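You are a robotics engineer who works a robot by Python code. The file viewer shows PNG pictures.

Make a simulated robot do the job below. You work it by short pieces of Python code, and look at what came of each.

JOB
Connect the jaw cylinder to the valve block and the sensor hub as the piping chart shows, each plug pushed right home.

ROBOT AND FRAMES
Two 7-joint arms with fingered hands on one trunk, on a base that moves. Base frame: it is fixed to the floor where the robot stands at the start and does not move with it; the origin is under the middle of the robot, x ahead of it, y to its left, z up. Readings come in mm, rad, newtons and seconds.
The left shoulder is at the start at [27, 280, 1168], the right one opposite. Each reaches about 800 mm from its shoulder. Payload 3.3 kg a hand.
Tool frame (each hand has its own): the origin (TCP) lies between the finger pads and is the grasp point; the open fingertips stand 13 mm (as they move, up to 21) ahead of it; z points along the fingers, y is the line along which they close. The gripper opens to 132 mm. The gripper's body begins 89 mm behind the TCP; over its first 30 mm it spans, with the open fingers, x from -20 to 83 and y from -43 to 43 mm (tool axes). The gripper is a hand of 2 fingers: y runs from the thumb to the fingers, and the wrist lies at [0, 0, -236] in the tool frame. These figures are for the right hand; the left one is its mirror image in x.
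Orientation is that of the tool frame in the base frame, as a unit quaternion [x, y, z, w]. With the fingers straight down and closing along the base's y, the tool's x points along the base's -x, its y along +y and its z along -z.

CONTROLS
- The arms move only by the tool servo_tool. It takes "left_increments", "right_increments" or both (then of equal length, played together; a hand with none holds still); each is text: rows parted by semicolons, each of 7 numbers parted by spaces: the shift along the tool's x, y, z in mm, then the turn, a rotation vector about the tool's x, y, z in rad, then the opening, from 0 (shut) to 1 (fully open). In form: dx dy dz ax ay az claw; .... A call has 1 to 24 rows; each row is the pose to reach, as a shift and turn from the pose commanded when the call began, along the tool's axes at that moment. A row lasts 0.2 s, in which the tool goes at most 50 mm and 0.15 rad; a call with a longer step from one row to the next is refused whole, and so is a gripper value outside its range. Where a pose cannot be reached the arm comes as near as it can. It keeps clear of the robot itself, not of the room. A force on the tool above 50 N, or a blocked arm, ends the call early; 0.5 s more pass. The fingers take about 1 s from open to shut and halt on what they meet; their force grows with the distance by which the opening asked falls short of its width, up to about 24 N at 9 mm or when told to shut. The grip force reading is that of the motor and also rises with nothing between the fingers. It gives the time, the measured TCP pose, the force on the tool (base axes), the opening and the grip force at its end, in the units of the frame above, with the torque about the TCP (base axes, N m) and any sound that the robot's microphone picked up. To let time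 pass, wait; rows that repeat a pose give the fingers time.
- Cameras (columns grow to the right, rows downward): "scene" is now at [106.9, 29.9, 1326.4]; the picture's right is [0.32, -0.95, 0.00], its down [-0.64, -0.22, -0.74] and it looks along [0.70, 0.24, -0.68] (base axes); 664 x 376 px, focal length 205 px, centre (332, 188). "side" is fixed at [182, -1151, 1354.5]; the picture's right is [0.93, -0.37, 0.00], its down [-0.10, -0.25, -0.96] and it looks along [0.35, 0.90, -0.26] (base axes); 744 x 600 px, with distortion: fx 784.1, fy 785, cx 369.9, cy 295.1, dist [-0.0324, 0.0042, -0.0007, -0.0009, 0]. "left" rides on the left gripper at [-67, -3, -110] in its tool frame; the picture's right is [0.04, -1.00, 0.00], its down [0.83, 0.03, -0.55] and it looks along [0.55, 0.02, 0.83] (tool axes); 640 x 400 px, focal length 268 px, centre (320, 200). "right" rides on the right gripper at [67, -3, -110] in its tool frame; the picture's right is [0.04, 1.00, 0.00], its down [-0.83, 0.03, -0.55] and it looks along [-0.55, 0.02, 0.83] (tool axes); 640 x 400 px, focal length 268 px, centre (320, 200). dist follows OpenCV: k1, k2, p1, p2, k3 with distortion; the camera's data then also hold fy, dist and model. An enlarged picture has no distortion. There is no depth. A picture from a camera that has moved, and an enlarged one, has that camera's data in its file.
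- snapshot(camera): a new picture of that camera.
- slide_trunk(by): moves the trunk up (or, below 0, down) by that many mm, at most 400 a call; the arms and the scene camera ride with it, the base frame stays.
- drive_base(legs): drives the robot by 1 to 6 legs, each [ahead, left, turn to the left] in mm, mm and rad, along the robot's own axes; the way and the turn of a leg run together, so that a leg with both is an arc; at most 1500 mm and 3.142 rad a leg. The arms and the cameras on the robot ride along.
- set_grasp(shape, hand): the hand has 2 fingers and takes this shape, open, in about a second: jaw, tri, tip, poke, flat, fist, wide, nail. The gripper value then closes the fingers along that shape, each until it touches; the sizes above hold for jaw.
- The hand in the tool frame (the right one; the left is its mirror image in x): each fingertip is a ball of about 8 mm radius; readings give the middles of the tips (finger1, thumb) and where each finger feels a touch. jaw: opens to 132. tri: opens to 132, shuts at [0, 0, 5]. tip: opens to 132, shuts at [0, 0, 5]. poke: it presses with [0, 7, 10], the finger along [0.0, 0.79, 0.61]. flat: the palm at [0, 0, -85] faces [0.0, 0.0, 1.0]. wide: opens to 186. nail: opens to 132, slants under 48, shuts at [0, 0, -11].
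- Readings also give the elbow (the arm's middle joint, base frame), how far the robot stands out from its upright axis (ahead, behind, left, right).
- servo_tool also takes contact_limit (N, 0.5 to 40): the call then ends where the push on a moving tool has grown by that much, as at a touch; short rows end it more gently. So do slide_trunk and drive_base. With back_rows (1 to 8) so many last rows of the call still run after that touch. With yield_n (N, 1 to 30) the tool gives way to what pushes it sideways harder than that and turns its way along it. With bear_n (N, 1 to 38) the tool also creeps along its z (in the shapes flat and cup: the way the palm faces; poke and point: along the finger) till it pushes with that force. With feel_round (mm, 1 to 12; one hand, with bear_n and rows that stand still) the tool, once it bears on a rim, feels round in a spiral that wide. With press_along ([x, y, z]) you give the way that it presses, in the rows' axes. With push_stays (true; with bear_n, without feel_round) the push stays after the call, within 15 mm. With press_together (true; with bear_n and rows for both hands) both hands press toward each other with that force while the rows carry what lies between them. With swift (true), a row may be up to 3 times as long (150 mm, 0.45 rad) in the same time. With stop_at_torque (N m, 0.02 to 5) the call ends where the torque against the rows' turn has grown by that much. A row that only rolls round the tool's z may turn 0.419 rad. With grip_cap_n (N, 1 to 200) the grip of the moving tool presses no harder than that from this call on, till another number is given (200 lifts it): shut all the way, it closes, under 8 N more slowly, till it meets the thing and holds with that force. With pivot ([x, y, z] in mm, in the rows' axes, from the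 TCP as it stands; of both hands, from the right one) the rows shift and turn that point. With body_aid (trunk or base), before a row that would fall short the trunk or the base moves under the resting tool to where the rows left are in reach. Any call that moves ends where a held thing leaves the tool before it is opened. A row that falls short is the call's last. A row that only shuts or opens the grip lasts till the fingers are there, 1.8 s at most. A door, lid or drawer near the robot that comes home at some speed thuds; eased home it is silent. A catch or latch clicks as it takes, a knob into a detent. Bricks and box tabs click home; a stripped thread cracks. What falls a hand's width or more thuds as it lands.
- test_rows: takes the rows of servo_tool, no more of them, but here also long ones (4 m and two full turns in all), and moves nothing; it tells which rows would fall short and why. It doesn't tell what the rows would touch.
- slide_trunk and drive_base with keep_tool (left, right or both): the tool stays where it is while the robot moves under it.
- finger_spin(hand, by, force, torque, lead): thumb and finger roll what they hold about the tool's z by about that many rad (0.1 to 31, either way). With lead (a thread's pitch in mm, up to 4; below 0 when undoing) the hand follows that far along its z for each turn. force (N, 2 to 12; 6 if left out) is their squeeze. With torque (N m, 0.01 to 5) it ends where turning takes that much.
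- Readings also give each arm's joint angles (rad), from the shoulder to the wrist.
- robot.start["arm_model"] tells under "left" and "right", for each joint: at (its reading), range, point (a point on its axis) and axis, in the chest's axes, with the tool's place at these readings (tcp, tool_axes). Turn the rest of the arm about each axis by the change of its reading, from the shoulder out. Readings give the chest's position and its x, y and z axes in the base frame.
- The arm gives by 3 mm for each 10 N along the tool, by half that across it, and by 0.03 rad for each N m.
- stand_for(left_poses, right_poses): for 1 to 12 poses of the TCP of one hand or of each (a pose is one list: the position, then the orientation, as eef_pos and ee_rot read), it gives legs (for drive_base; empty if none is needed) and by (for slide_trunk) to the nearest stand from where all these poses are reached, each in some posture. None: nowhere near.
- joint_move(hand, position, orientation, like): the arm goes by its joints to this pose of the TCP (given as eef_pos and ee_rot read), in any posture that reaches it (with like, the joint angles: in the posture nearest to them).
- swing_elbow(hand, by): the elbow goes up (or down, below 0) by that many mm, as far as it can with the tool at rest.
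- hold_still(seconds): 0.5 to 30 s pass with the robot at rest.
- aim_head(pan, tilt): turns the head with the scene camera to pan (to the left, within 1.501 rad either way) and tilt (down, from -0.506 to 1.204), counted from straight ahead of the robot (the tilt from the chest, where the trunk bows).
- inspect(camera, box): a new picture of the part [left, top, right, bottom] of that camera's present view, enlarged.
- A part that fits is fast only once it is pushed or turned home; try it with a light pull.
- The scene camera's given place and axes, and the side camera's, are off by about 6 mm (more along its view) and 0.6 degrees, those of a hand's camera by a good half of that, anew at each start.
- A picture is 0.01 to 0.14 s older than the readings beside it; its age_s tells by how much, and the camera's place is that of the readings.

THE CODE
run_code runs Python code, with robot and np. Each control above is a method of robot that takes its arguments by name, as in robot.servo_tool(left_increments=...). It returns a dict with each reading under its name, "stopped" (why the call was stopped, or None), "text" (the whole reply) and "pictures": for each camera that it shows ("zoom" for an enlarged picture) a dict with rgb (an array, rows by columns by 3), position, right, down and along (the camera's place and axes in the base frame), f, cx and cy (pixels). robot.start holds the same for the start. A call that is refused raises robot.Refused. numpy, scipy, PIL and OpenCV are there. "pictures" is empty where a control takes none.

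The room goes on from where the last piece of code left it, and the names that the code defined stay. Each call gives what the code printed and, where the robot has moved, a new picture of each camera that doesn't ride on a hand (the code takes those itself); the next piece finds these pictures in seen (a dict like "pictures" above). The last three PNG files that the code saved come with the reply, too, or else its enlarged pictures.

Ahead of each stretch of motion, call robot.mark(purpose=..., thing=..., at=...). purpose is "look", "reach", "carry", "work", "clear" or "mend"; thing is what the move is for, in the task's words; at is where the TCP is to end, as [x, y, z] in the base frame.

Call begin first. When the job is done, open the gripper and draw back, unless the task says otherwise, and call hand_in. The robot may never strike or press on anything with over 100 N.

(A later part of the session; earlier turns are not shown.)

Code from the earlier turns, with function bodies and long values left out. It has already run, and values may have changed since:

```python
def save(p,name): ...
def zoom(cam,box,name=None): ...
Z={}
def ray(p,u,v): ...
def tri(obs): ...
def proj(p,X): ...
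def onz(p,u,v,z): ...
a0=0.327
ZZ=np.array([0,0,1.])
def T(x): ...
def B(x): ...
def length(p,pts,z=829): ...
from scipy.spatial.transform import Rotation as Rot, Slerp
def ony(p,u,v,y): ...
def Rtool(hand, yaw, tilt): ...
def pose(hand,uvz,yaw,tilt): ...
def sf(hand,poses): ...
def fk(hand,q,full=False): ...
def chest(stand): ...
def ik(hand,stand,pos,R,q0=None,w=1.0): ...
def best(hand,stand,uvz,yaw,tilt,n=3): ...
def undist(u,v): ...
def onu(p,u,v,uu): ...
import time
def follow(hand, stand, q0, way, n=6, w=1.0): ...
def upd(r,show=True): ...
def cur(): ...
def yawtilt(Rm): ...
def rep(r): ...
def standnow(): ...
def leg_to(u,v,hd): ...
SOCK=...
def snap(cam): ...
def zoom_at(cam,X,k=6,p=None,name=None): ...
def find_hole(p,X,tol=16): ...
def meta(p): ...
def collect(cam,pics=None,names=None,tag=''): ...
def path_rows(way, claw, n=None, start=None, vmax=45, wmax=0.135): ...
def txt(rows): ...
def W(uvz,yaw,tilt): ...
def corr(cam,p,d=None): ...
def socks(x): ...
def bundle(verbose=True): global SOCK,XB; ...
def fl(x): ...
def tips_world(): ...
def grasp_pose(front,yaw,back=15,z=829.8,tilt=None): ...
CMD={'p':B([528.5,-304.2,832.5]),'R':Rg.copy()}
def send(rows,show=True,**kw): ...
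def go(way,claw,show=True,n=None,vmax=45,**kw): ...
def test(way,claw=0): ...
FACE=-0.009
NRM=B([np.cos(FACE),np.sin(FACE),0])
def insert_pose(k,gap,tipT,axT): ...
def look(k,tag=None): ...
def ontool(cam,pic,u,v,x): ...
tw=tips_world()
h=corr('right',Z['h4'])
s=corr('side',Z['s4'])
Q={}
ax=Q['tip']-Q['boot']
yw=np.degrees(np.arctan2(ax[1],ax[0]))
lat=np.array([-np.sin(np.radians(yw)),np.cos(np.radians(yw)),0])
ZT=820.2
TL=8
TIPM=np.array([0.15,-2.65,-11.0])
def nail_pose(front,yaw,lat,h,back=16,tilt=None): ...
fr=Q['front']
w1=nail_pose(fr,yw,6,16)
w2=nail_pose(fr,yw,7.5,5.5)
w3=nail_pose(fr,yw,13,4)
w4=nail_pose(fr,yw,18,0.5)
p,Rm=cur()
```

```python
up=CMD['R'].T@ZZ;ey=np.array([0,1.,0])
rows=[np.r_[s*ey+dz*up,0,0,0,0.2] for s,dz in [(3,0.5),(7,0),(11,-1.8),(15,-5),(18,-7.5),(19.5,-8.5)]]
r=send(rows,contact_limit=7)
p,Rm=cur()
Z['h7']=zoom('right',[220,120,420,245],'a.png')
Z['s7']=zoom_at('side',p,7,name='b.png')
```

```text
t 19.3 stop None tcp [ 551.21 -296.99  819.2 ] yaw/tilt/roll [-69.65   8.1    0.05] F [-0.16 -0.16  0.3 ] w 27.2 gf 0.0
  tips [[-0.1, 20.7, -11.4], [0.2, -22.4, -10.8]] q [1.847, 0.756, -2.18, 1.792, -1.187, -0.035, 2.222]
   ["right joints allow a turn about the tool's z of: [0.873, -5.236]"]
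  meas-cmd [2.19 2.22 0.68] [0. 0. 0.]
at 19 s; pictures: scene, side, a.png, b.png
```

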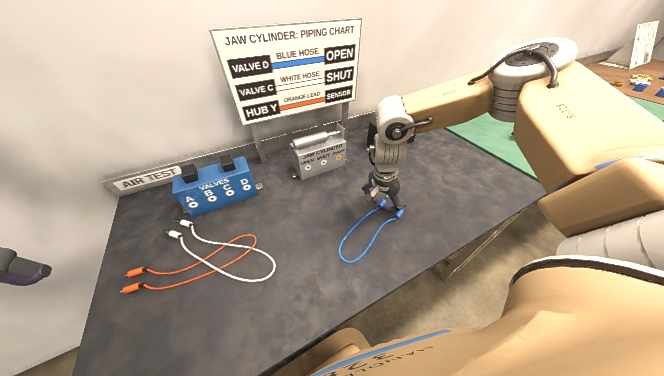

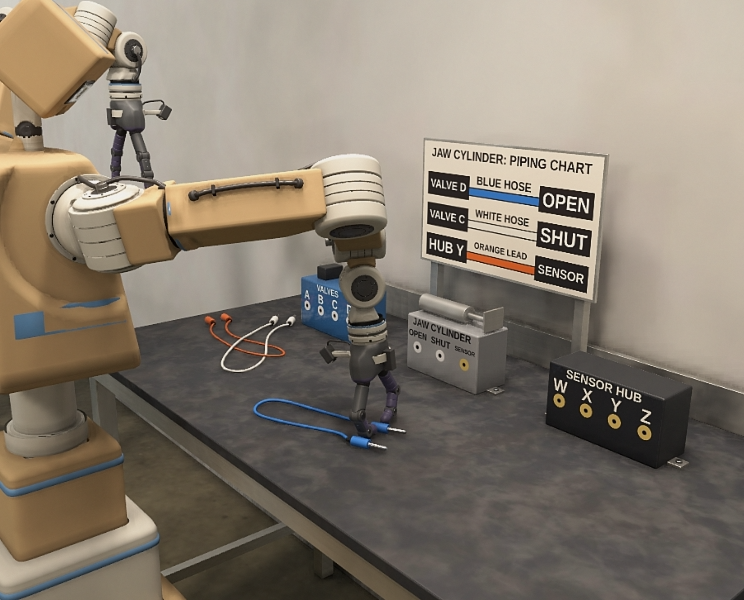

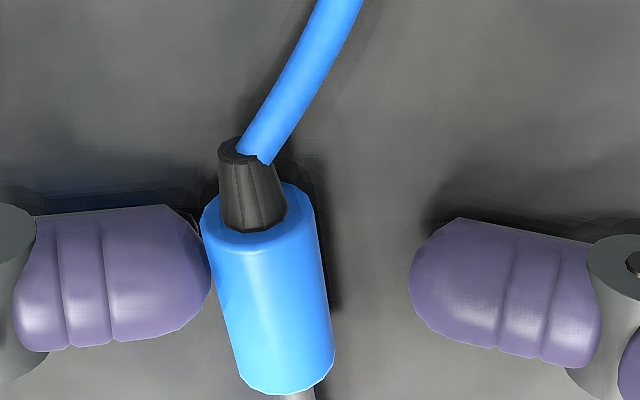

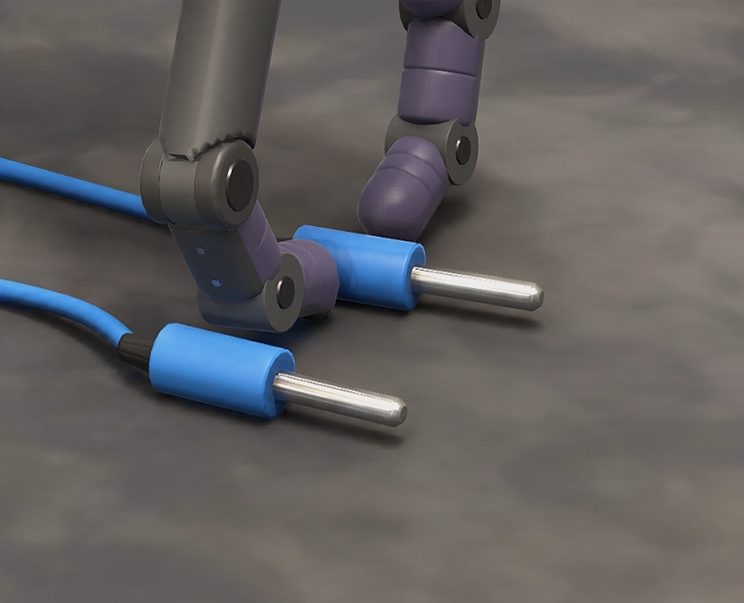

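```python
h=corr('right',Z['h7']);s=corr('side',Z['s7'])
for nm,a,b in [('back',(253,217),(303,256)),('front',(286,352),(412,276))]:
    x,e=tri([(h,*a),(s,*b)]);Q[nm]=T(x);print(nm,T(x),e)
Q['tip']=T(onz(s,541,296,829.6));Q['boot']=T(onz(h,240,150,829.6));print(Q['tip'],Q['boot'])
for a,b in (('tip','boot'),('front','back')):
    ax=Q[a]-Q[b];print('yaw',np.degrees(np.arctan2(ax[1],ax[0])),np.linalg.norm(ax))
p,Rm=cur();print([Rm.T@(B(Q[k])-p) for k in('back','front')])
```

```text
back [ 539.54 -290.78  829.65] [0.13 0.13]
front [ 552.52 -313.23  829.31] [0.23 0.23]
[ 566.93 -339.44  829.6 ] [ 534.49 -281.52  829.6 ]
yaw -60.748655213453894 66.37537851868947
yaw -59.9588907821197 25.931770919064444
[array([  8.31,  -8.78, -11.75]), array([-16.95,  -4.41,  -7.81])]
at 19 s; pictures: none, as the robot has not moved
```

```python
TIPM=np.array([0.05,-0.85,-11.1])
CMD['p'],CMD['R']=cur()
w=nail_pose((553.3,-314.5),-60.5,3,0.3)
print(T(w[0]))
r=go([w],0.2,n=4)
r=send([[0,0,0,0,0,0,0.2]]*2+[[0,0,0,0,0,0,0]]*2,bear_n=3,grip_cap_n=6)
p,Rm=cur()
Z['h8']=zoom('right',[220,140,420,265],'a.png')
Z['s8']=zoom_at('side',p,7,name='b.png')
```

```text
[ 549.56 -300.07  818.3 ]
t 20.4 stop None tcp [ 548.06 -300.67  817.5 ] yaw/tilt/roll [-60.44   7.88  -0.07] F [0.16 0.16 0.2 ] w 27.2 gf 0.0
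  tips [[-0.1, 20.7, -11.4], [0.2, -22.4, -10.8]] q [1.854, 0.782, -2.192, 1.813, -1.164, -0.052, 2.054]
   ["right joints allow a turn about the tool's z of: [0.873, -5.061]"]
  meas-cmd [-1.49 -0.61 -0.8 ] [1. 2. 1.]
t 21.9 stop None tcp [ 548.7  -300.68  817.5 ] yaw/tilt/roll [-60.55   7.77  -0.1 ] F [-0.57  0.19  0.2 ] w 13.4 gf 6.2
  tips [[-0.4, 12.2, -12.2], [0.6, -15.8, -11.9]] q [1.85, 0.782, -2.192, 1.812, -1.161, -0.054, 2.053]
   ['right_mean force: [0.2, 0.12, 1.94]', 'right_touch: [[0.4, 6.6, -11.1], [1.3, -9.3, -10.9]]', "right joints allow a turn about the tool's z of: [1.047, -5.061]"]
  meas-cmd [0. 0. 0.] [0. 0. 0.]
at 22 s; pictures: scene, side, a.png, b.png
```

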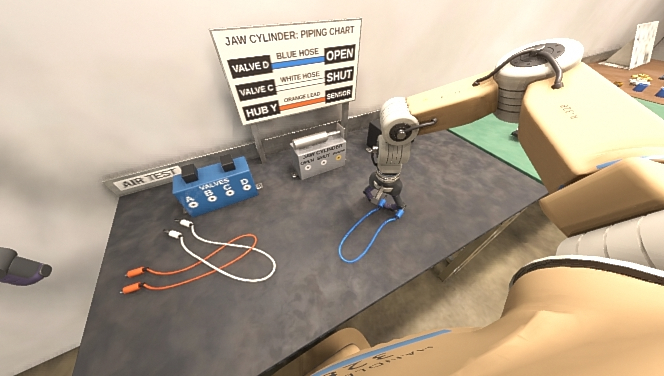

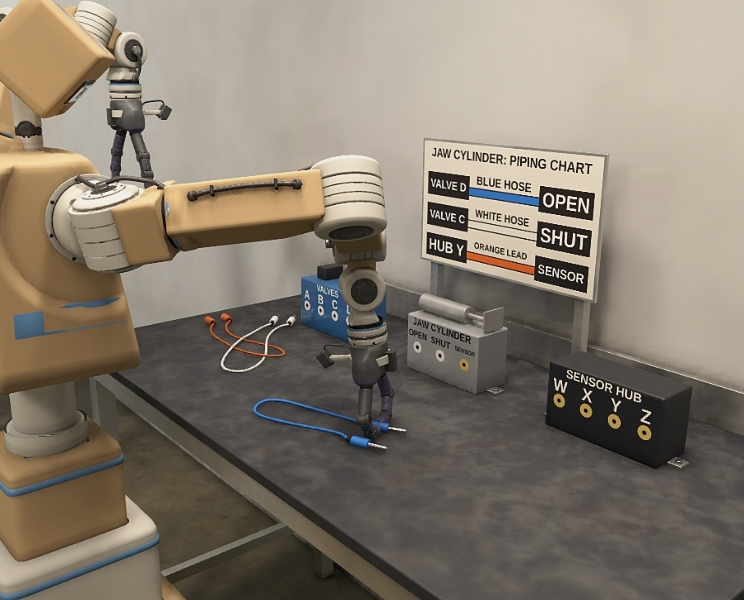

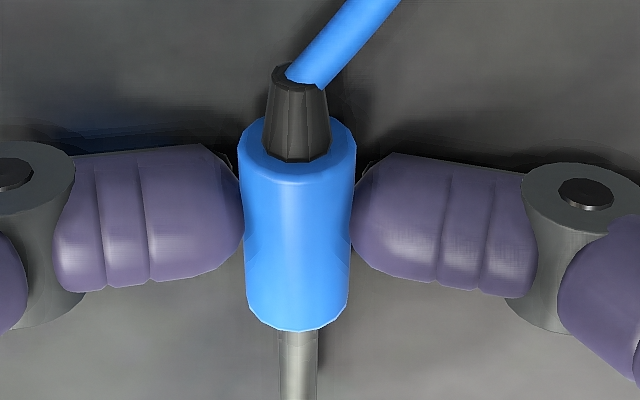

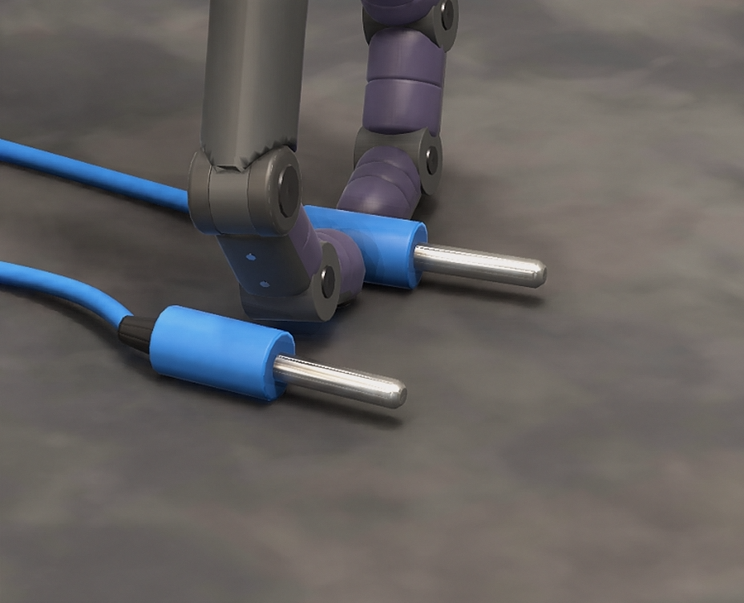

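```python
robot.mark(purpose='carry',thing='blue hose plug',at=fl(cur()[0]+50*ZZ))
up=CMD['R'].T@ZZ
r=send([np.r_[dz*up,0,0,0,0] for dz in (4,12,20,30,42,50)])
p,Rm=cur()
Z['h9']=zoom('right',[220,140,420,265],'a.png')
Z['s9']=zoom_at('side',p,7,name='b.png')
```

```text
t 23.5 stop None tcp [ 548.6  -300.96  866.5 ] yaw/tilt/roll [-60.54   7.8    0.15] F [ 0.09 -0.35  0.6 ] w 10.4 gf 6.0
  tips [[0.5, 11.5, -11.0], [0.1, -15.3, -11.7]] q [1.97, 0.813, -2.142, 1.873, -1.278, 0.031, 2.073]
   ['right_touch: [[0.7, 6.6, -10.1], [-0.5, -9.0, -10.2]]', "right joints allow a turn about the tool's z of: [0.873, -5.061]"]
  meas-cmd [-0.1  -0.28 -1.  ] [ 2. -4.  0.]
at 24 s; pictures: scene, side, a.png, b.png
```

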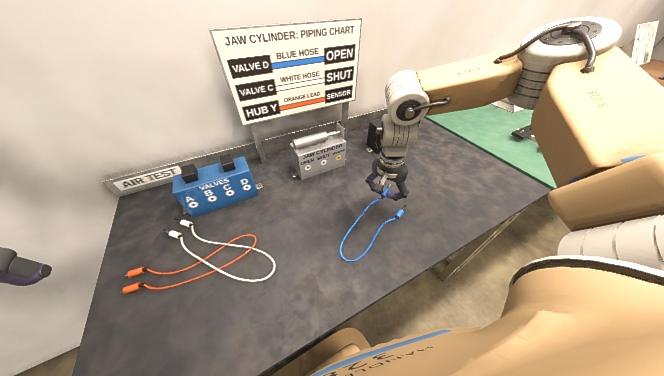

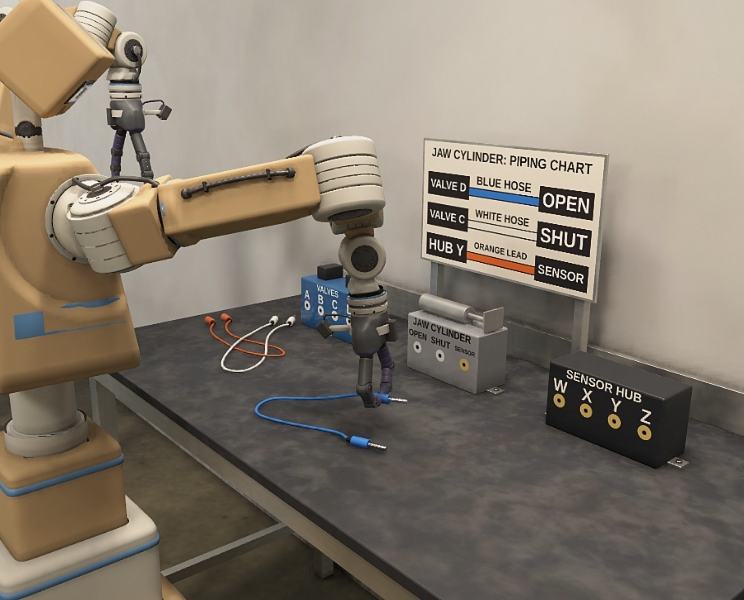

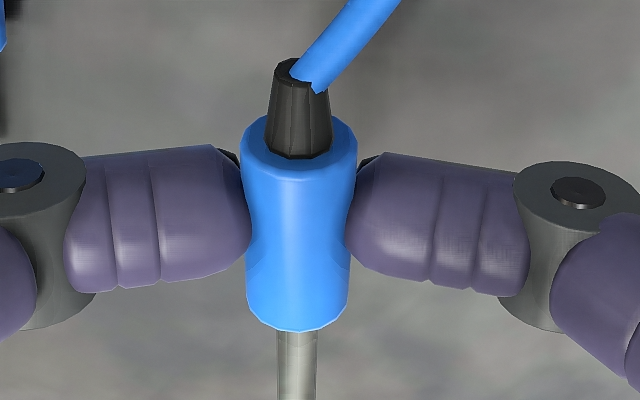

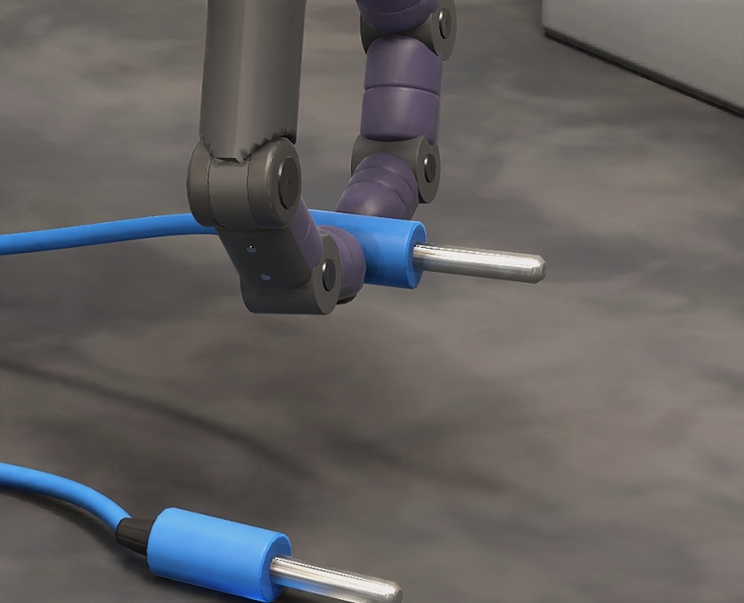

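```python
r=upd(robot.hold_still(seconds=1.5))
Z['h10']=zoom('right',[220,140,420,265],'a.png')
qn=np.array(r['right_joint angles'])
t0=time.time()
for stand in [(165,80,30,90),(165,80,22,90)]:
    way=[((640,-150,870),-20,8),((753,53,860),0,8),((600,-200,900),-40,8),((495,-305,818),-95,8),((495,-305,818),-110,8),((600,-200,900),-40,8),((753,-151,860),0,8)]
    print(stand)
    for o in follow('right',stand,qn,way,3,w=2): print('   ',o[0],'err %.1f margin %.2f j%d end %.2f'%o[1:])
print(time.time()-t0)
```

```text
t 25.0 stop None tcp [ 548.57 -301.05  866.1 ] yaw/tilt/roll [-60.55   7.73   0.01] F [ 0.85 -0.29  0.6 ] w 10.4 gf 5.6
  tips [[0.5, 11.5, -11.0], [0.1, -15.3, -11.7]] q [1.97, 0.812, -2.143, 1.871, -1.279, 0.031, 2.072]
   ['right_mean force: [0.17, -0.39, -0.15]', 'right_touch: [[-0.2, 6.3, -10.3], [-0.4, -8.5, -10.9]]']
(165, 80, 30, 90)
    [ 1.58  1.23 -1.95  2.08 -1.24 -0.34  1.69] err 0.0 margin 0.21 j5 end 0.23
    [ 1.56  0.47 -1.97  1.16 -1.13 -0.01  1.25] err 0.0 margin 0.29 j5 end 0.34
    [ 1.67  1.43 -1.94  2.29 -1.41 -0.31  2.08] err 0.1 margin 0.06 j5 end 0.06
    [ 0.16  1.71 -1.14  2.23 -0.75 -0.5   2.59] err 0.1 margin 0.11 j5 end 0.28
    [ 0.23  1.7  -1.16  2.21 -0.8  -0.44  2.85] err 0.0 margin 0.15 j7 end 0.15
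    [ 1.67  1.43 -1.94  2.29 -1.41 -0.31  2.08] err 0.1 margin 0.06 j5 end 0.06
    [ 1.49  1.11 -1.82  1.5  -1.13 -0.14  0.91] err 0.0 margin 0.17 j5 end 0.34
(165, 80, 22, 90)
    [ 1.64  0.98 -2.02  1.92 -1.18 -0.26  1.65] err 0.0 margin 0.24 j5 end 0.28
    [ 1.52  0.16 -1.97  0.75 -1.15  0.11  1.04] err 0.0 margin 0.32 j5 end 0.32
    [ 1.82  1.14 -2.12  2.15 -1.29 -0.24  2.05] err 0.0 margin 0.18 j5 end 0.18
    [ 0.68  1.5  -1.32  2.16 -1.15 -0.48  2.63] err 0.0 margin 0.16 j5 end 0.32
    [ 0.73  1.49 -1.35  2.12 -1.17 -0.42  2.88] err 0.0 margin 0.12 j7 end 0.12
    [ 1.82  1.14 -2.12  2.15 -1.29 -0.24  2.05] err 0.0 margin 0.16 j5 end 0.18
    [ 1.53  0.83 -1.88  1.28 -1.11 -0.05  0.85] err 0.0 margin 0.25 j5 end 0.35
2.897646188735962
at 25 s; pictures: scene, side, a.png
```

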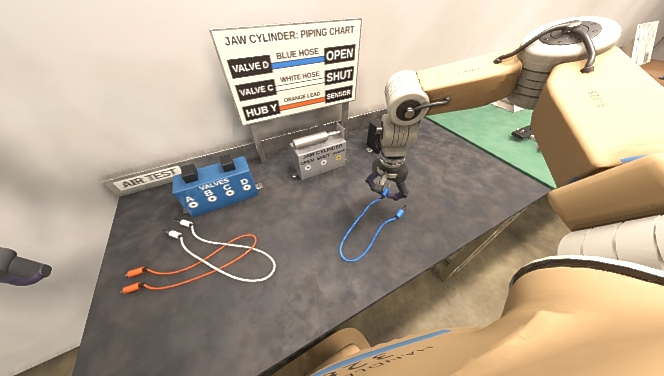

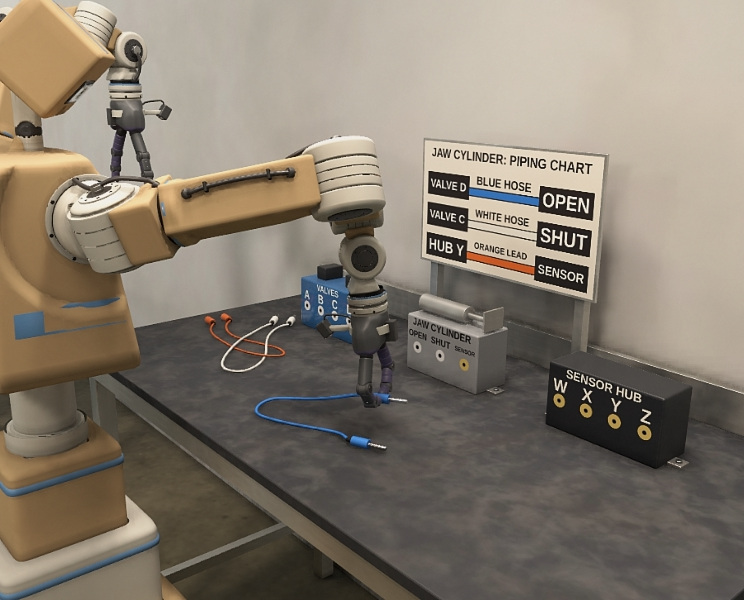

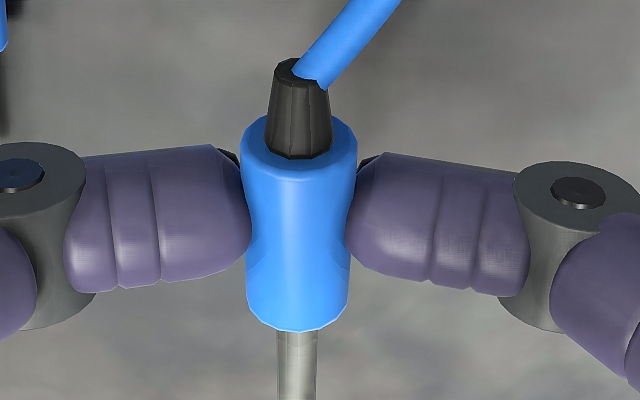

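```python
h=corr('right',Z['h9']);s=corr('side',Z['s9'])
p,Rm=cur()
Z['h11']=zoom('right',[240,170,400,270],'a.png')
bk,e1=tri([(h,300,146),(s,305,242)]);frn,e2=tri([(h,298,288),(s,414,255)])
print(Rm.T@(bk-p),Rm.T@(frn-p),e1,e2)
Z['p11']=(p,Rm)
robot.mark(purpose='carry',thing='blue hose plug to VALVE D',at=fl(B([715,53,862])))
def based(fn,**kw):
    # base or trunk move: carry the commanded pose along
    p0,R0=cur();dp=R0.T@(CMD['p']-p0);dR=R0.T@CMD['R']
    r=upd(fn(**kw));p1,R1=cur();CMD['p']=p1+R1@dp;CMD['R']=R1@dR;print('stand',np.round(standnow(),1),r['trunk travel left (down, up)']);return r
r=based(robot.slide_trunk,by=90)
r=based(robot.drive_base,legs=[leg_to(168,80,22)])
collect('right',tag='t1');collect('scene',tag='t1')
p,Rm=cur()
Z['h12']=zoom('right',[240,170,400,270],'b.png')
Z['s12']=zoom_at('side',p,7,name='c.png')
```

```text
[ 10.35  -3.3  -13.93] [-15.01  -2.98 -11.22] [0.27 0.27] [0.26 0.26]
t 26.7 stop None tcp [ 549.21 -299.48  955.6 ] yaw/tilt/roll [-60.54   8.2    0.06] F [-0.57 -0.12 -0.1 ] w 10.9 gf 5.9
  tips [[0.1, 10.8, -12.1], [0.4, -15.3, -12.2]] q [1.759, 0.853, -1.845, 1.824, -1.464, -0.054, 2.025]
   ['right_touch: [[-0.1, 5.5, -11.5], [-0.5, -8.5, -10.1]]']
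stand [152.5  69.6   0. ] [-545.0, 216.0]
t 28.7 stop None tcp [ 675.12 -115.36  955.8 ] yaw/tilt/roll [-38.34   8.22   0.26] F [-0.09  0.35  0.  ] w 11.0 gf 6.4
  tips [[0.1, 10.8, -12.1], [0.4, -15.3, -12.2]] q [1.761, 0.853, -1.845, 1.826, -1.466, -0.054, 2.025]
   ['right_touch: [[0.3, 4.6, -11.0], [-0.3, -9.3, -11.0]]']
stand [168.4  83.3  22.3] [-544.0, 217.0]
right {'D': [4.0, 0.7], 'SENSOR': [-1.2, 2.5]}
scene {'A': [0.9, 5.1], 'B': [1.3, 5.0], 'C': [1.7, 5.0], 'D': [1.9, 5.0], 'SENSOR': [3.7, 4.7], 'W': [4.7, 4.6], 'X': [4.9, 4.6], 'Y': [5.2, 4.5], 'Z': [5.5, 4.5]}
at 29 s; pictures: scene, side, a.png, b.png, c.png
```

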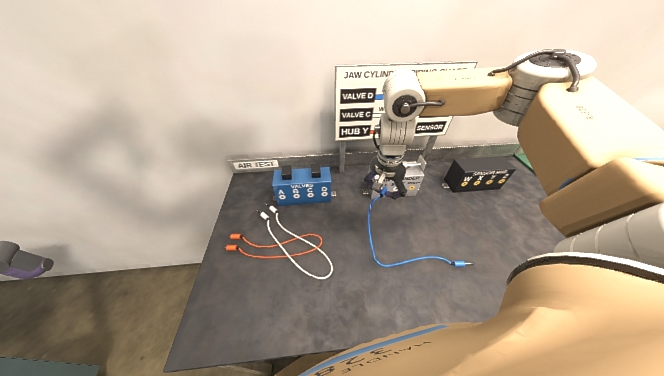

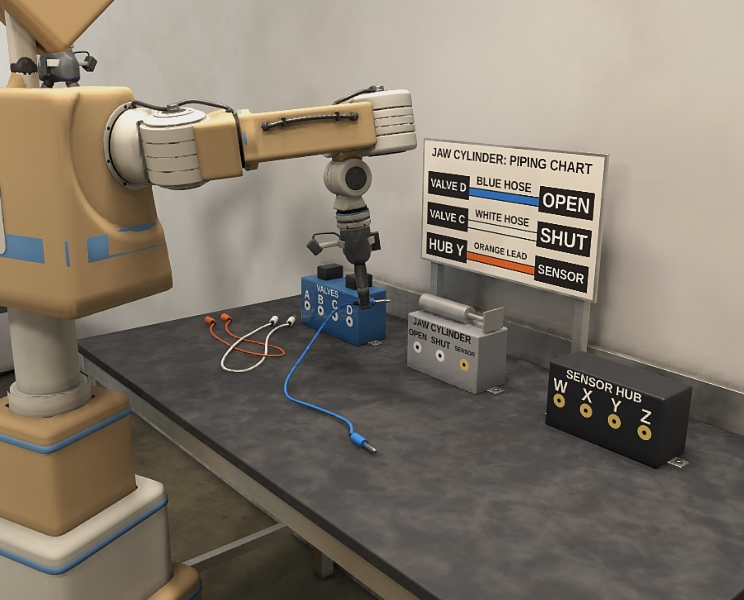

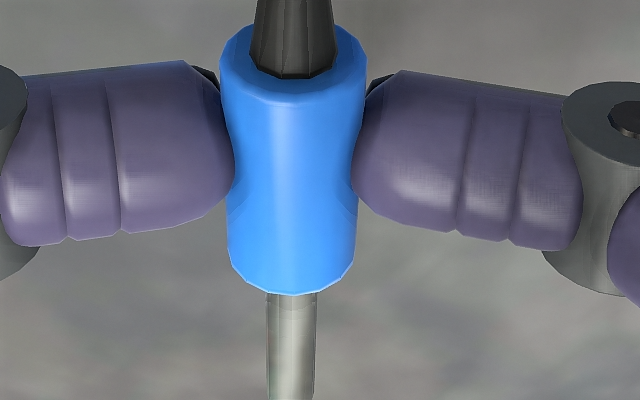

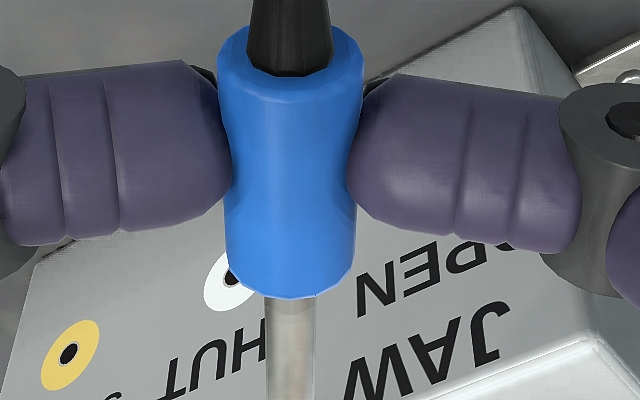

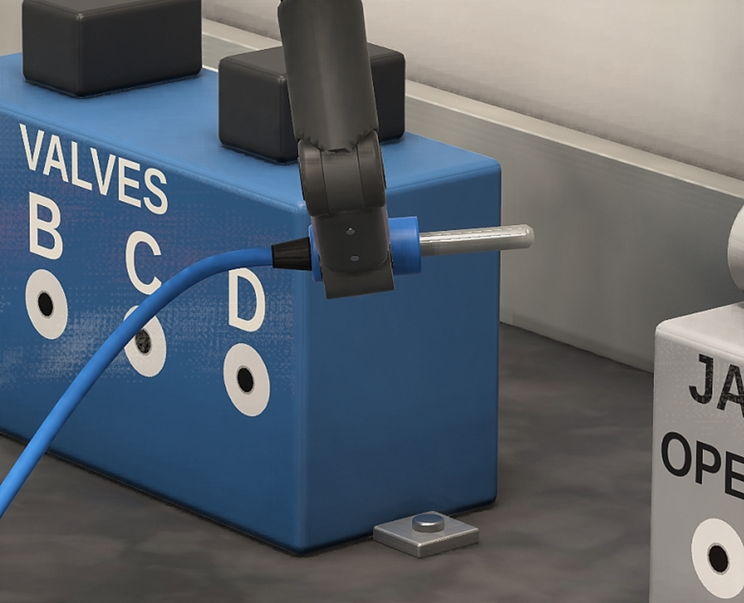

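```python
Z['h13']=zoom('right',[200,140,440,290],'a.png')
def plug_axis(hp,h1,h2,sp,s_tip,s_boot):
    # plane through the plug's centre line in the hand picture, cut by side rays
    h=corr('right',hp);s=corr('side',sp)
    o,d1=ray(h,*h1);_,d2=ray(h,*h2);n=np.cross(d1,d2)
    X=[]
    for px in (s_tip,s_boot):
        a,d=ray(s,*px);X.append(a+d*((o-a)@n)/(d@n))
    ax=X[0]-X[1];L_=np.linalg.norm(ax);ax/=L_;t=T(ax)
    print('tip',T(X[0]),'len %.1f yaw %.1f pitch %.1f'%(L_,np.degrees(np.arctan2(t[1],t[0])),np.degrees(np.arcsin(t[2]))),'tip in hand pic',proj(h,X[0]))
    p,Rm=cur();return Rm.T@(X[0]-p),Rm.T@ax
tipT,axT=plug_axis(Z['h12'],(290,50),(290,390),Z['s12'],(534,236),(274,256));print(tipT,axT,proj(corr('right',Z['h13']),cur()[0]+cur()[1]@tipT))
```

```text
tip [ 706.56 -144.4   971.54] len 66.9 yaw -37.3 pitch 4.2 tip in hand pic [290.   416.66]
[-44.48  -3.2   -9.5 ] [-1.    0.02  0.07] [300.   357.77]
at 29 s; pictures: a.png
```

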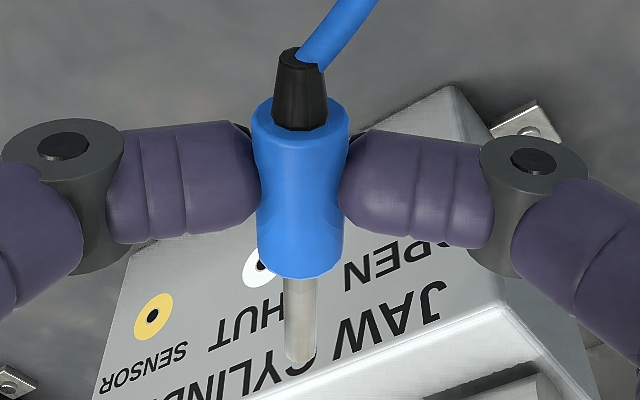

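```python
pi,Ri=insert_pose('D',10,tipT,axT);print(T(pi),yawtilt(Ri))
way=[W((678,-15,900),-12,5),(pi-18*NRM+3*ZZ,Ri),(pi,Ri)]
rows=path_rows(way,0,start=(CMD['p'],CMD['R']),n=14);tr=robot.test_rows(right_increments=txt(rows))['text'];print(tr)
if tr.startswith('every'):
    robot.mark(purpose='carry',thing='blue hose plug to VALVE D',at=fl(pi))
    r=send(rows)
    def look(k,kh=2.6):
        p,Rm=cur();X=p+Rm@tipT;a=Rm@axT
        hp=zoom_at('right',X-14*a,kh,name='a.png');sp=zoom_at('side',X-20*a,8,name='b.png')
        Z['hp'],Z['sp']=hp,sp
        for cam,q in(('right',hp),('side',sp)):
            c=corr(cam,q);print(cam,'pred tip',proj(c,X),'pred boot',proj(c,X-67*a),'pred hole',proj(c,SOCK[k]),'found',find_hole(q,SOCK[k],8))
        return hp,sp
    hp,sp=look('D');save(snap('right'),'c.png')
```

```text
[717.08  57.69 859.44] [-1.53  4.04 -0.03]
every row is in reach
right fingertips at the last pose, as now bent (base frame): [[656.0, 295.0, 870.0], [664.0, 269.0, 870.0]]
t 32.5 stop None tcp [716.66  57.87 858.  ] yaw/tilt/roll [-1.81  4.17 -0.04] F [-0.53  0.6  -0.8 ] w 10.8 gf 5.7
  tips [[-0.1, 11.4, -11.1], [0.4, -15.3, -12.2]] q [1.566, 0.225, -2.054, 1.03, -1.114, 0.157, 1.286]
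   ['right_touch: [[-0.3, 5.7, -10.4], [-0.5, -9.2, -10.9]]', "right joints allow a turn about the tool's z of: [2.094, -4.538]"]
  meas-cmd [-0.42  0.18 -1.44] [-0. -2. -5.]
right pred tip [321.99 261.44] pred boot [321.62 -32.2 ] pred hole [322.25 298.06] found [320.94 305.05]
side pred tip [425.93 273.22] pred boot [213.5  323.57] pred hole [457.93 260.6 ] found [458.01 260.45]
at 33 s; pictures: scene, side, a.png, b.png, c.png
```

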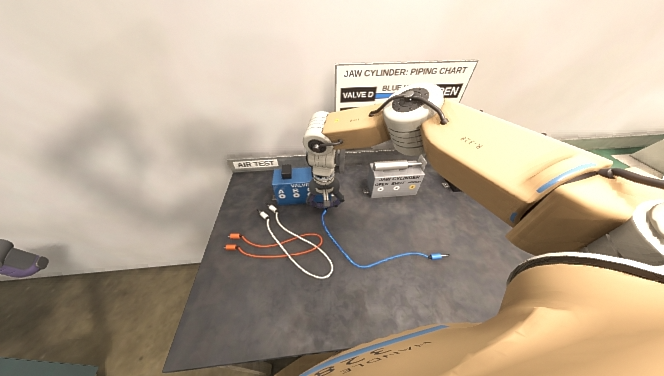

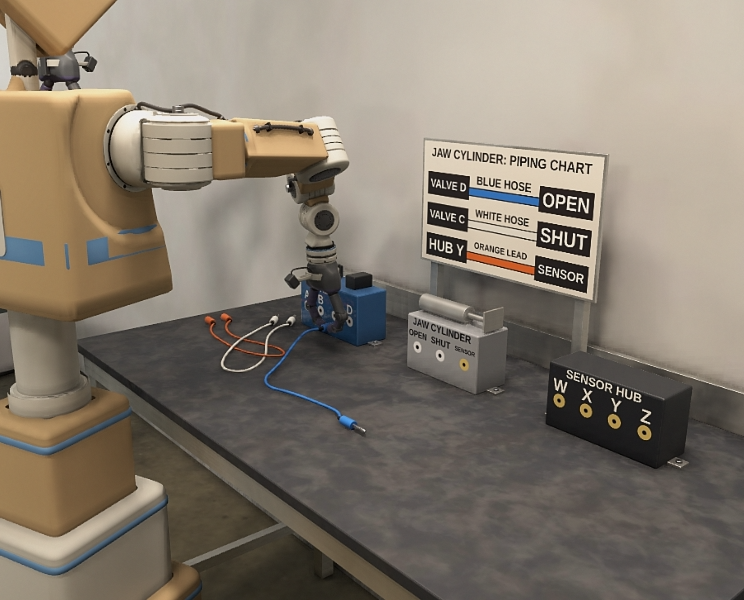

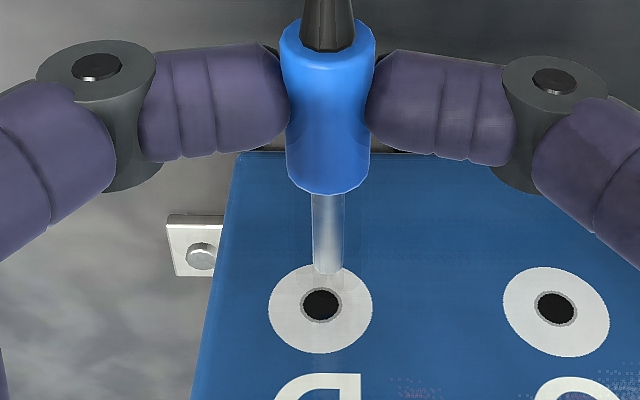

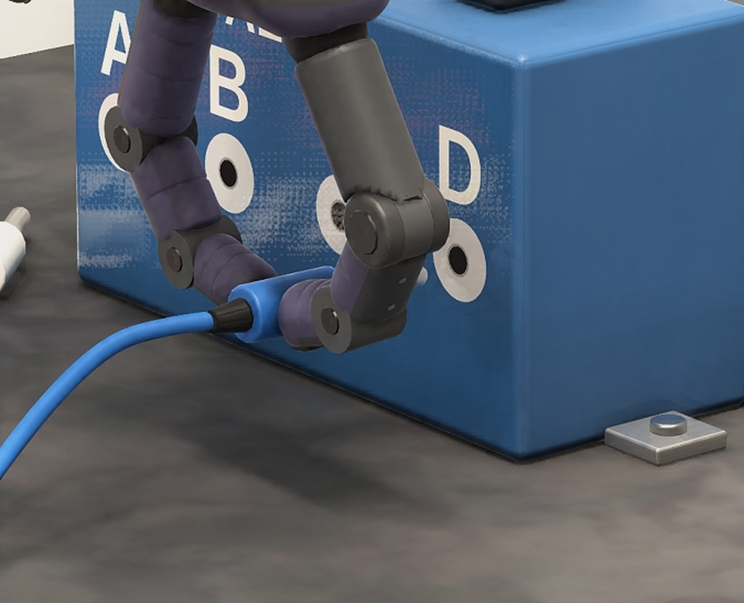

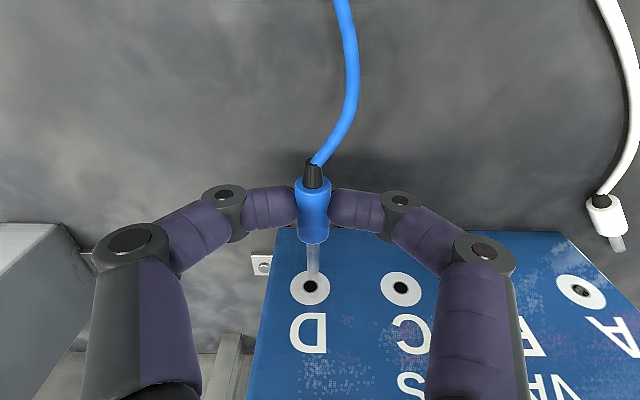

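```python
collect('right',tag='preD');bundle()
def rel(k,h1,h2,s_tip,s_boot,hole_h=None,hole_s=None):
    global tipT,axT
    hp,sp=Z['hp'],Z['sp']
    tipT,axT=plug_axis(hp,h1,h2,sp,s_tip,s_boot)
    hh=find_hole(hp,SOCK[k],8) if hole_h is None else hole_h
    hs=find_hole(sp,SOCK[k],8) if hole_s is None else hole_s
    if hs is None: hs=proj(corr('side',sp),SOCK[k])
    h=corr('right',hp);s=corr('side',sp)
    o,d1=ray(h,*hh);n=np.cross(d1,h['down']);a,d=ray(s,*hs);H=a+d*((o-a)@n)/(d@n)
    p,Rm=cur();e=H-(p+Rm@tipT);Rf=Rot.from_euler('z',a0+FACE).as_matrix()
    print('hole',T(H),'resid in hand',proj(h,H)-hh,'hole-tip (along,left,up)',Rf.T@e);return H
H=rel('D',(328.5,20),(327.7,260),(427,276),(213,322))
```

```text
right {'A': [4.6, 5.4], 'C': [1.4, 5.0], 'D': [-0.1, 4.9]}
rms 0.04260759793612479 geom [ 771.51   52.84  769.03 -151.48  765.35 -474.95  872.11  -11.84   49.87   59.76   49.72   -0.53    0.43    0.1 ] sd [0.74 0.61 0.74 0.62 1.05 0.84 0.91 2.62]
{'scene': array([-2.42, -0.99,  4.18,  5.86,  0.64,  2.62]), 'side': array([-1.34,  0.21,  5.97, -2.34,  2.8 , -6.74]), 'right': array([ 0.22, -1.84,  4.19,  1.73, -3.8 ,  1.36])} sd right [0.42 0.59 0.86 1.3  1.4  1.59]
{'C': [772.1, 102.7, 872.1], 'D': [771.5, 52.8, 872.1], 'OPEN': [769.0, -151.5, 872.1], 'SHUT': [768.4, -211.2, 872.1], 'SENSOR': [767.7, -271.0, 872.1], 'Y': [764.2, -574.4, 872.1]}
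tip [762.57  54.39 869.36] len 67.6 yaw -0.8 pitch -1.0 tip in hand pic [327.69 263.74]
hole [771.6   52.94 872.11] resid in hand [ 0.   -3.86] hole-tip (along,left,up) [ 9.04 -1.38  2.75]
at 33 s; pictures: 191_zoom.png, 192_zoom.png, 193_zoom.png
```

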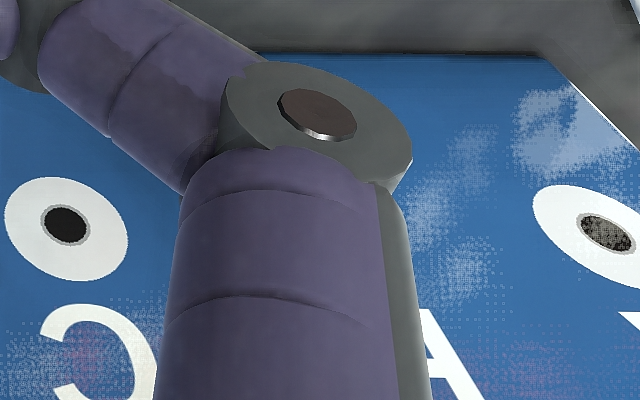

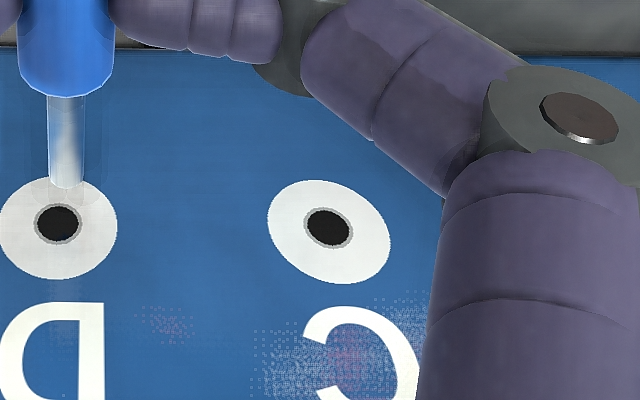

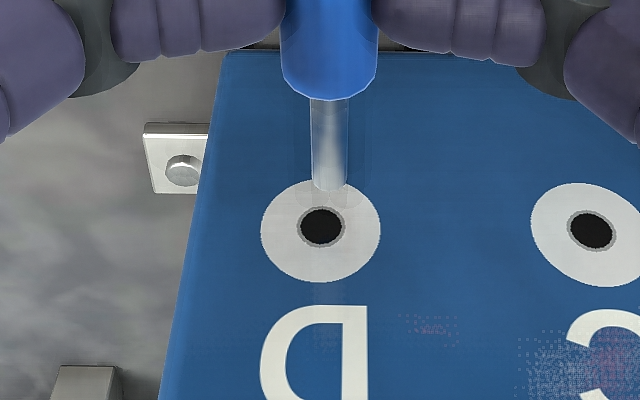

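```python
FACE=-0.012;NRM=B([np.cos(FACE),np.sin(FACE),0])
def approach(H,gap,n=4,turn=True,**kw):
    p,Rm=cur();a=Rm@axT;c=np.cross(a,NRM) if turn else np.zeros(3);dR=Rot.from_rotvec(c).as_matrix()
    pn=H-gap*NRM-dR@Rm@tipT
    return go([(CMD['p']+(pn-p),dR@CMD['R'])],0,n=n,**kw)
robot.mark(purpose='work',thing='blue hose plug into VALVE D',at=fl(cur()[0]+38*NRM))
r=approach(H,2.5)
hp,sp=look('D')
```

```text
t 33.5 stop None tcp [722.63  55.85 860.3 ] yaw/tilt/roll [-1.82  4.85 -0.14] F [-0.25  0.19 -0.1 ] w 10.8 gf 6.2
  tips [[-0.1, 11.4, -11.1], [0.4, -15.3, -12.2]] q [1.569, 0.223, -2.061, 1.011, -1.112, 0.159, 1.272]
   ['right_touch: [[0.2, 6.1, -10.7], [0.2, -9.3, -10.8]]', "right joints allow a turn about the tool's z of: [2.094, -4.538]"]
  meas-cmd [-1.18 -0.35 -1.08] [-2.  3. -6.]
right pred tip [322.31 260.92] pred boot [323.99 -23.07] pred hole [324.6  269.81] found [325.47 275.32]
side pred tip [425.83 278.81] pred boot [214.64 327.01] pred hole [434.21 276.52] found None
at 34 s; pictures: scene, side, a.png, b.png
```

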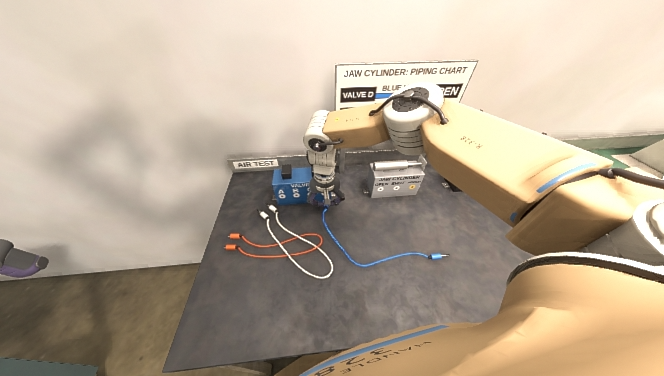

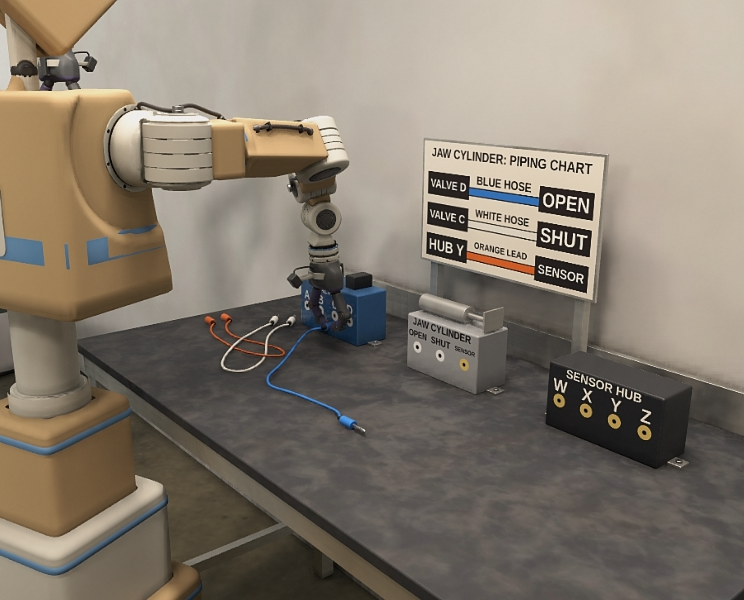

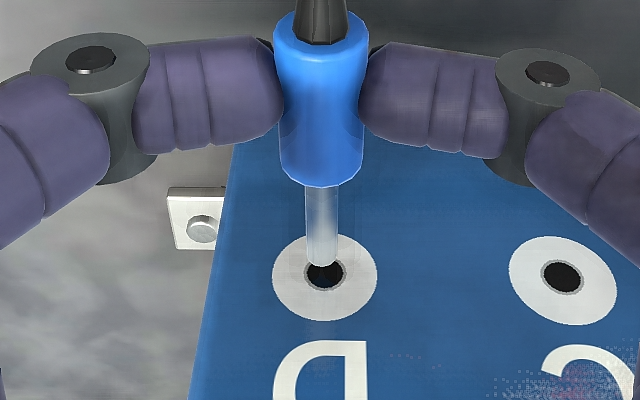

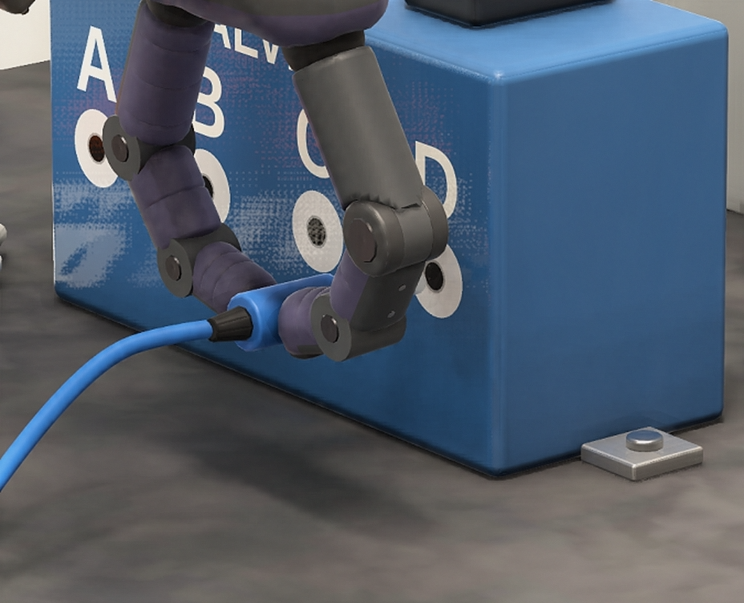

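```python
H=rel('D',(321.5,20),(322,255),(424,281.5),(213,329),hole_s=np.array([434.5,276.3]))
def push(H,depth,step=2.5,lim=7,**kw):
    p,Rm=cur();e=H-(p+Rm@tipT);al=e@NRM;lat=e-al*NRM
    ss=np.linspace(0,al+depth,int(np.ceil((al+depth)/step))+1)[1:]
    rows=[np.r_[CMD['R'].T@(lat+s*NRM),0,0,0,0] for s in np.r_[0.5,ss]]
    r=send(rows,contact_limit=lim,**kw)
    p,Rm=cur();print('  tip depth',((p+Rm@tipT)-H)@NRM);return r
r=push(H,16,step=3,lim=6)
hp,sp=look('D')
```

```text
tip [767.74  52.32 871.64] len 67.1 yaw -0.5 pitch -0.6 tip in hand pic [322.  256.6]
hole [771.76  53.02 872.07] resid in hand [ 0.   -4.92] hole-tip (along,left,up) [4.01 0.74 0.44]
t 35.6 stop None tcp [741.73  54.86 860.4 ] yaw/tilt/roll [-1.7   4.73 -0.13] F [-3.45  0.11 -0.5 ] w 10.7 gf 5.9
  tips [[-0.1, 11.4, -11.1], [-0.1, -14.5, -12.5]] q [1.553, 0.155, -2.11, 0.824, -1.101, 0.258, 1.183]
   ['right_touch: [[0.5, 5.8, -11.2], [0.2, -8.1, -11.4]]', "right joints allow a turn about the tool's z of: [2.443, -4.538]"]
  meas-cmd [-2.11 -1.83 -1.42] [-2.  5. -4.]
  tip depth 15.12315757611762
right pred tip [323.91 259.8 ] pred boot [318.02 -19.78] pred hole [329.57 212.2 ] found None
side pred tip [419.81 276.21] pred boot [212.67 322.54] pred hole [370.11 284.42] found None
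at 36 s; pictures: scene, side, a.png, b.png
```

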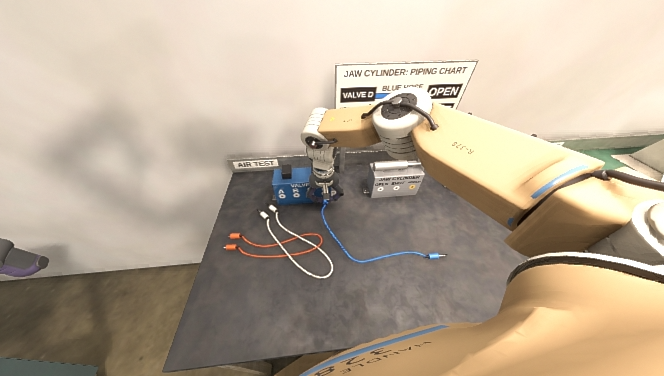

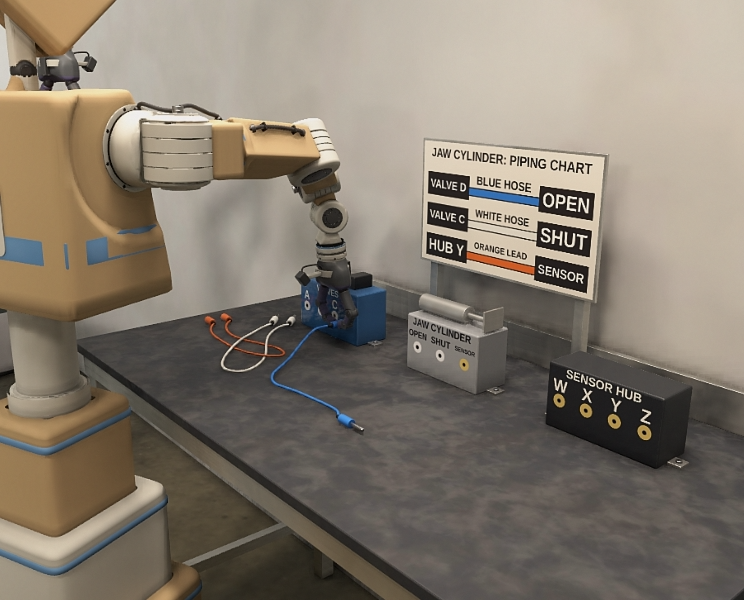

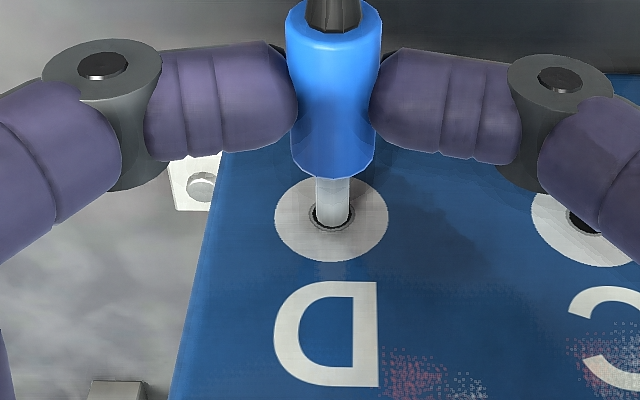

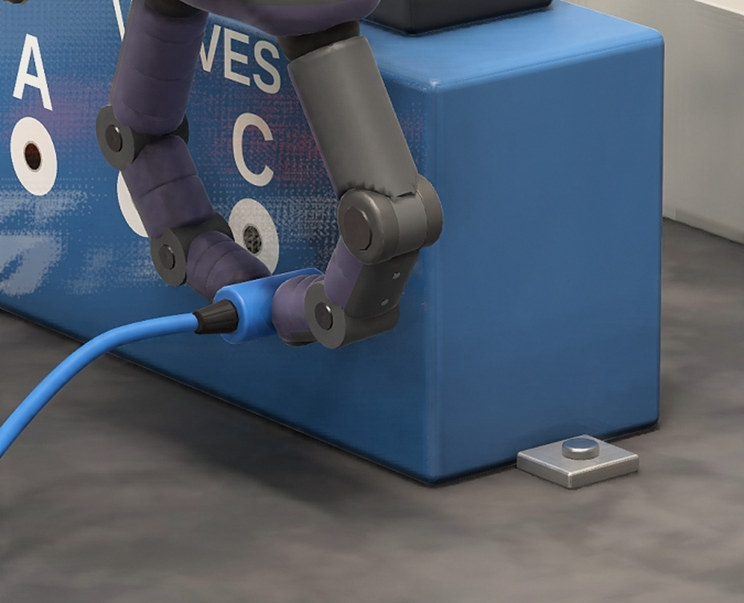

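```python
LEFT=np.cross(ZZ,NRM)
def shove(dist,lim,lat=np.zeros(3),step=2.0,pre=2,**kw):
    ss=np.linspace(0,dist,int(np.ceil(abs(dist)/step))+1)[1:]
    rows=[np.r_[CMD['R'].T@(lat+s*NRM),0,0,0,0] for s in np.r_[[0]*pre,ss]]
    r=send(rows,contact_limit=lim,**kw)
    p,Rm=cur();print('  tip depth',((p+Rm@tipT)-H)@NRM);return r
r=shove(21,16,lat=1.3*LEFT+0.4*ZZ,grip_cap_n=16)
hp,sp=look('D')
```

```text
t 38.7 stop None tcp [759.6   57.14 861.5 ] yaw/tilt/roll [-1.93  4.6  -0.22] F [-12.96  -4.9    2.3 ] w 8.9 gf 16.1
  tips [[-0.3, 10.3, -11.7], [-0.1, -14.5, -12.5]] q [1.513, 0.031, -2.25, 0.534, -1.077, 0.456, 1.096]
   ['right_touch: [[-2.1, 3.9, -9.2], [-0.8, -10.5, -10.5]]', "right joints allow a turn about the tool's z of: [2.094, -4.363]"]
  meas-cmd [-5.24 -0.6  -0.72] [-3.  8. -9.]
  tip depth 32.987036969511614
right pred tip [322.7 260.6] pred boot [322.3  -19.73] pred hole [316.73 141.39] found None
side pred tip [419.98 273.64] pred boot [214.9  318.34] pred hole [322.16 300.31] found None
at 39 s; pictures: scene, side, a.png, b.png
```

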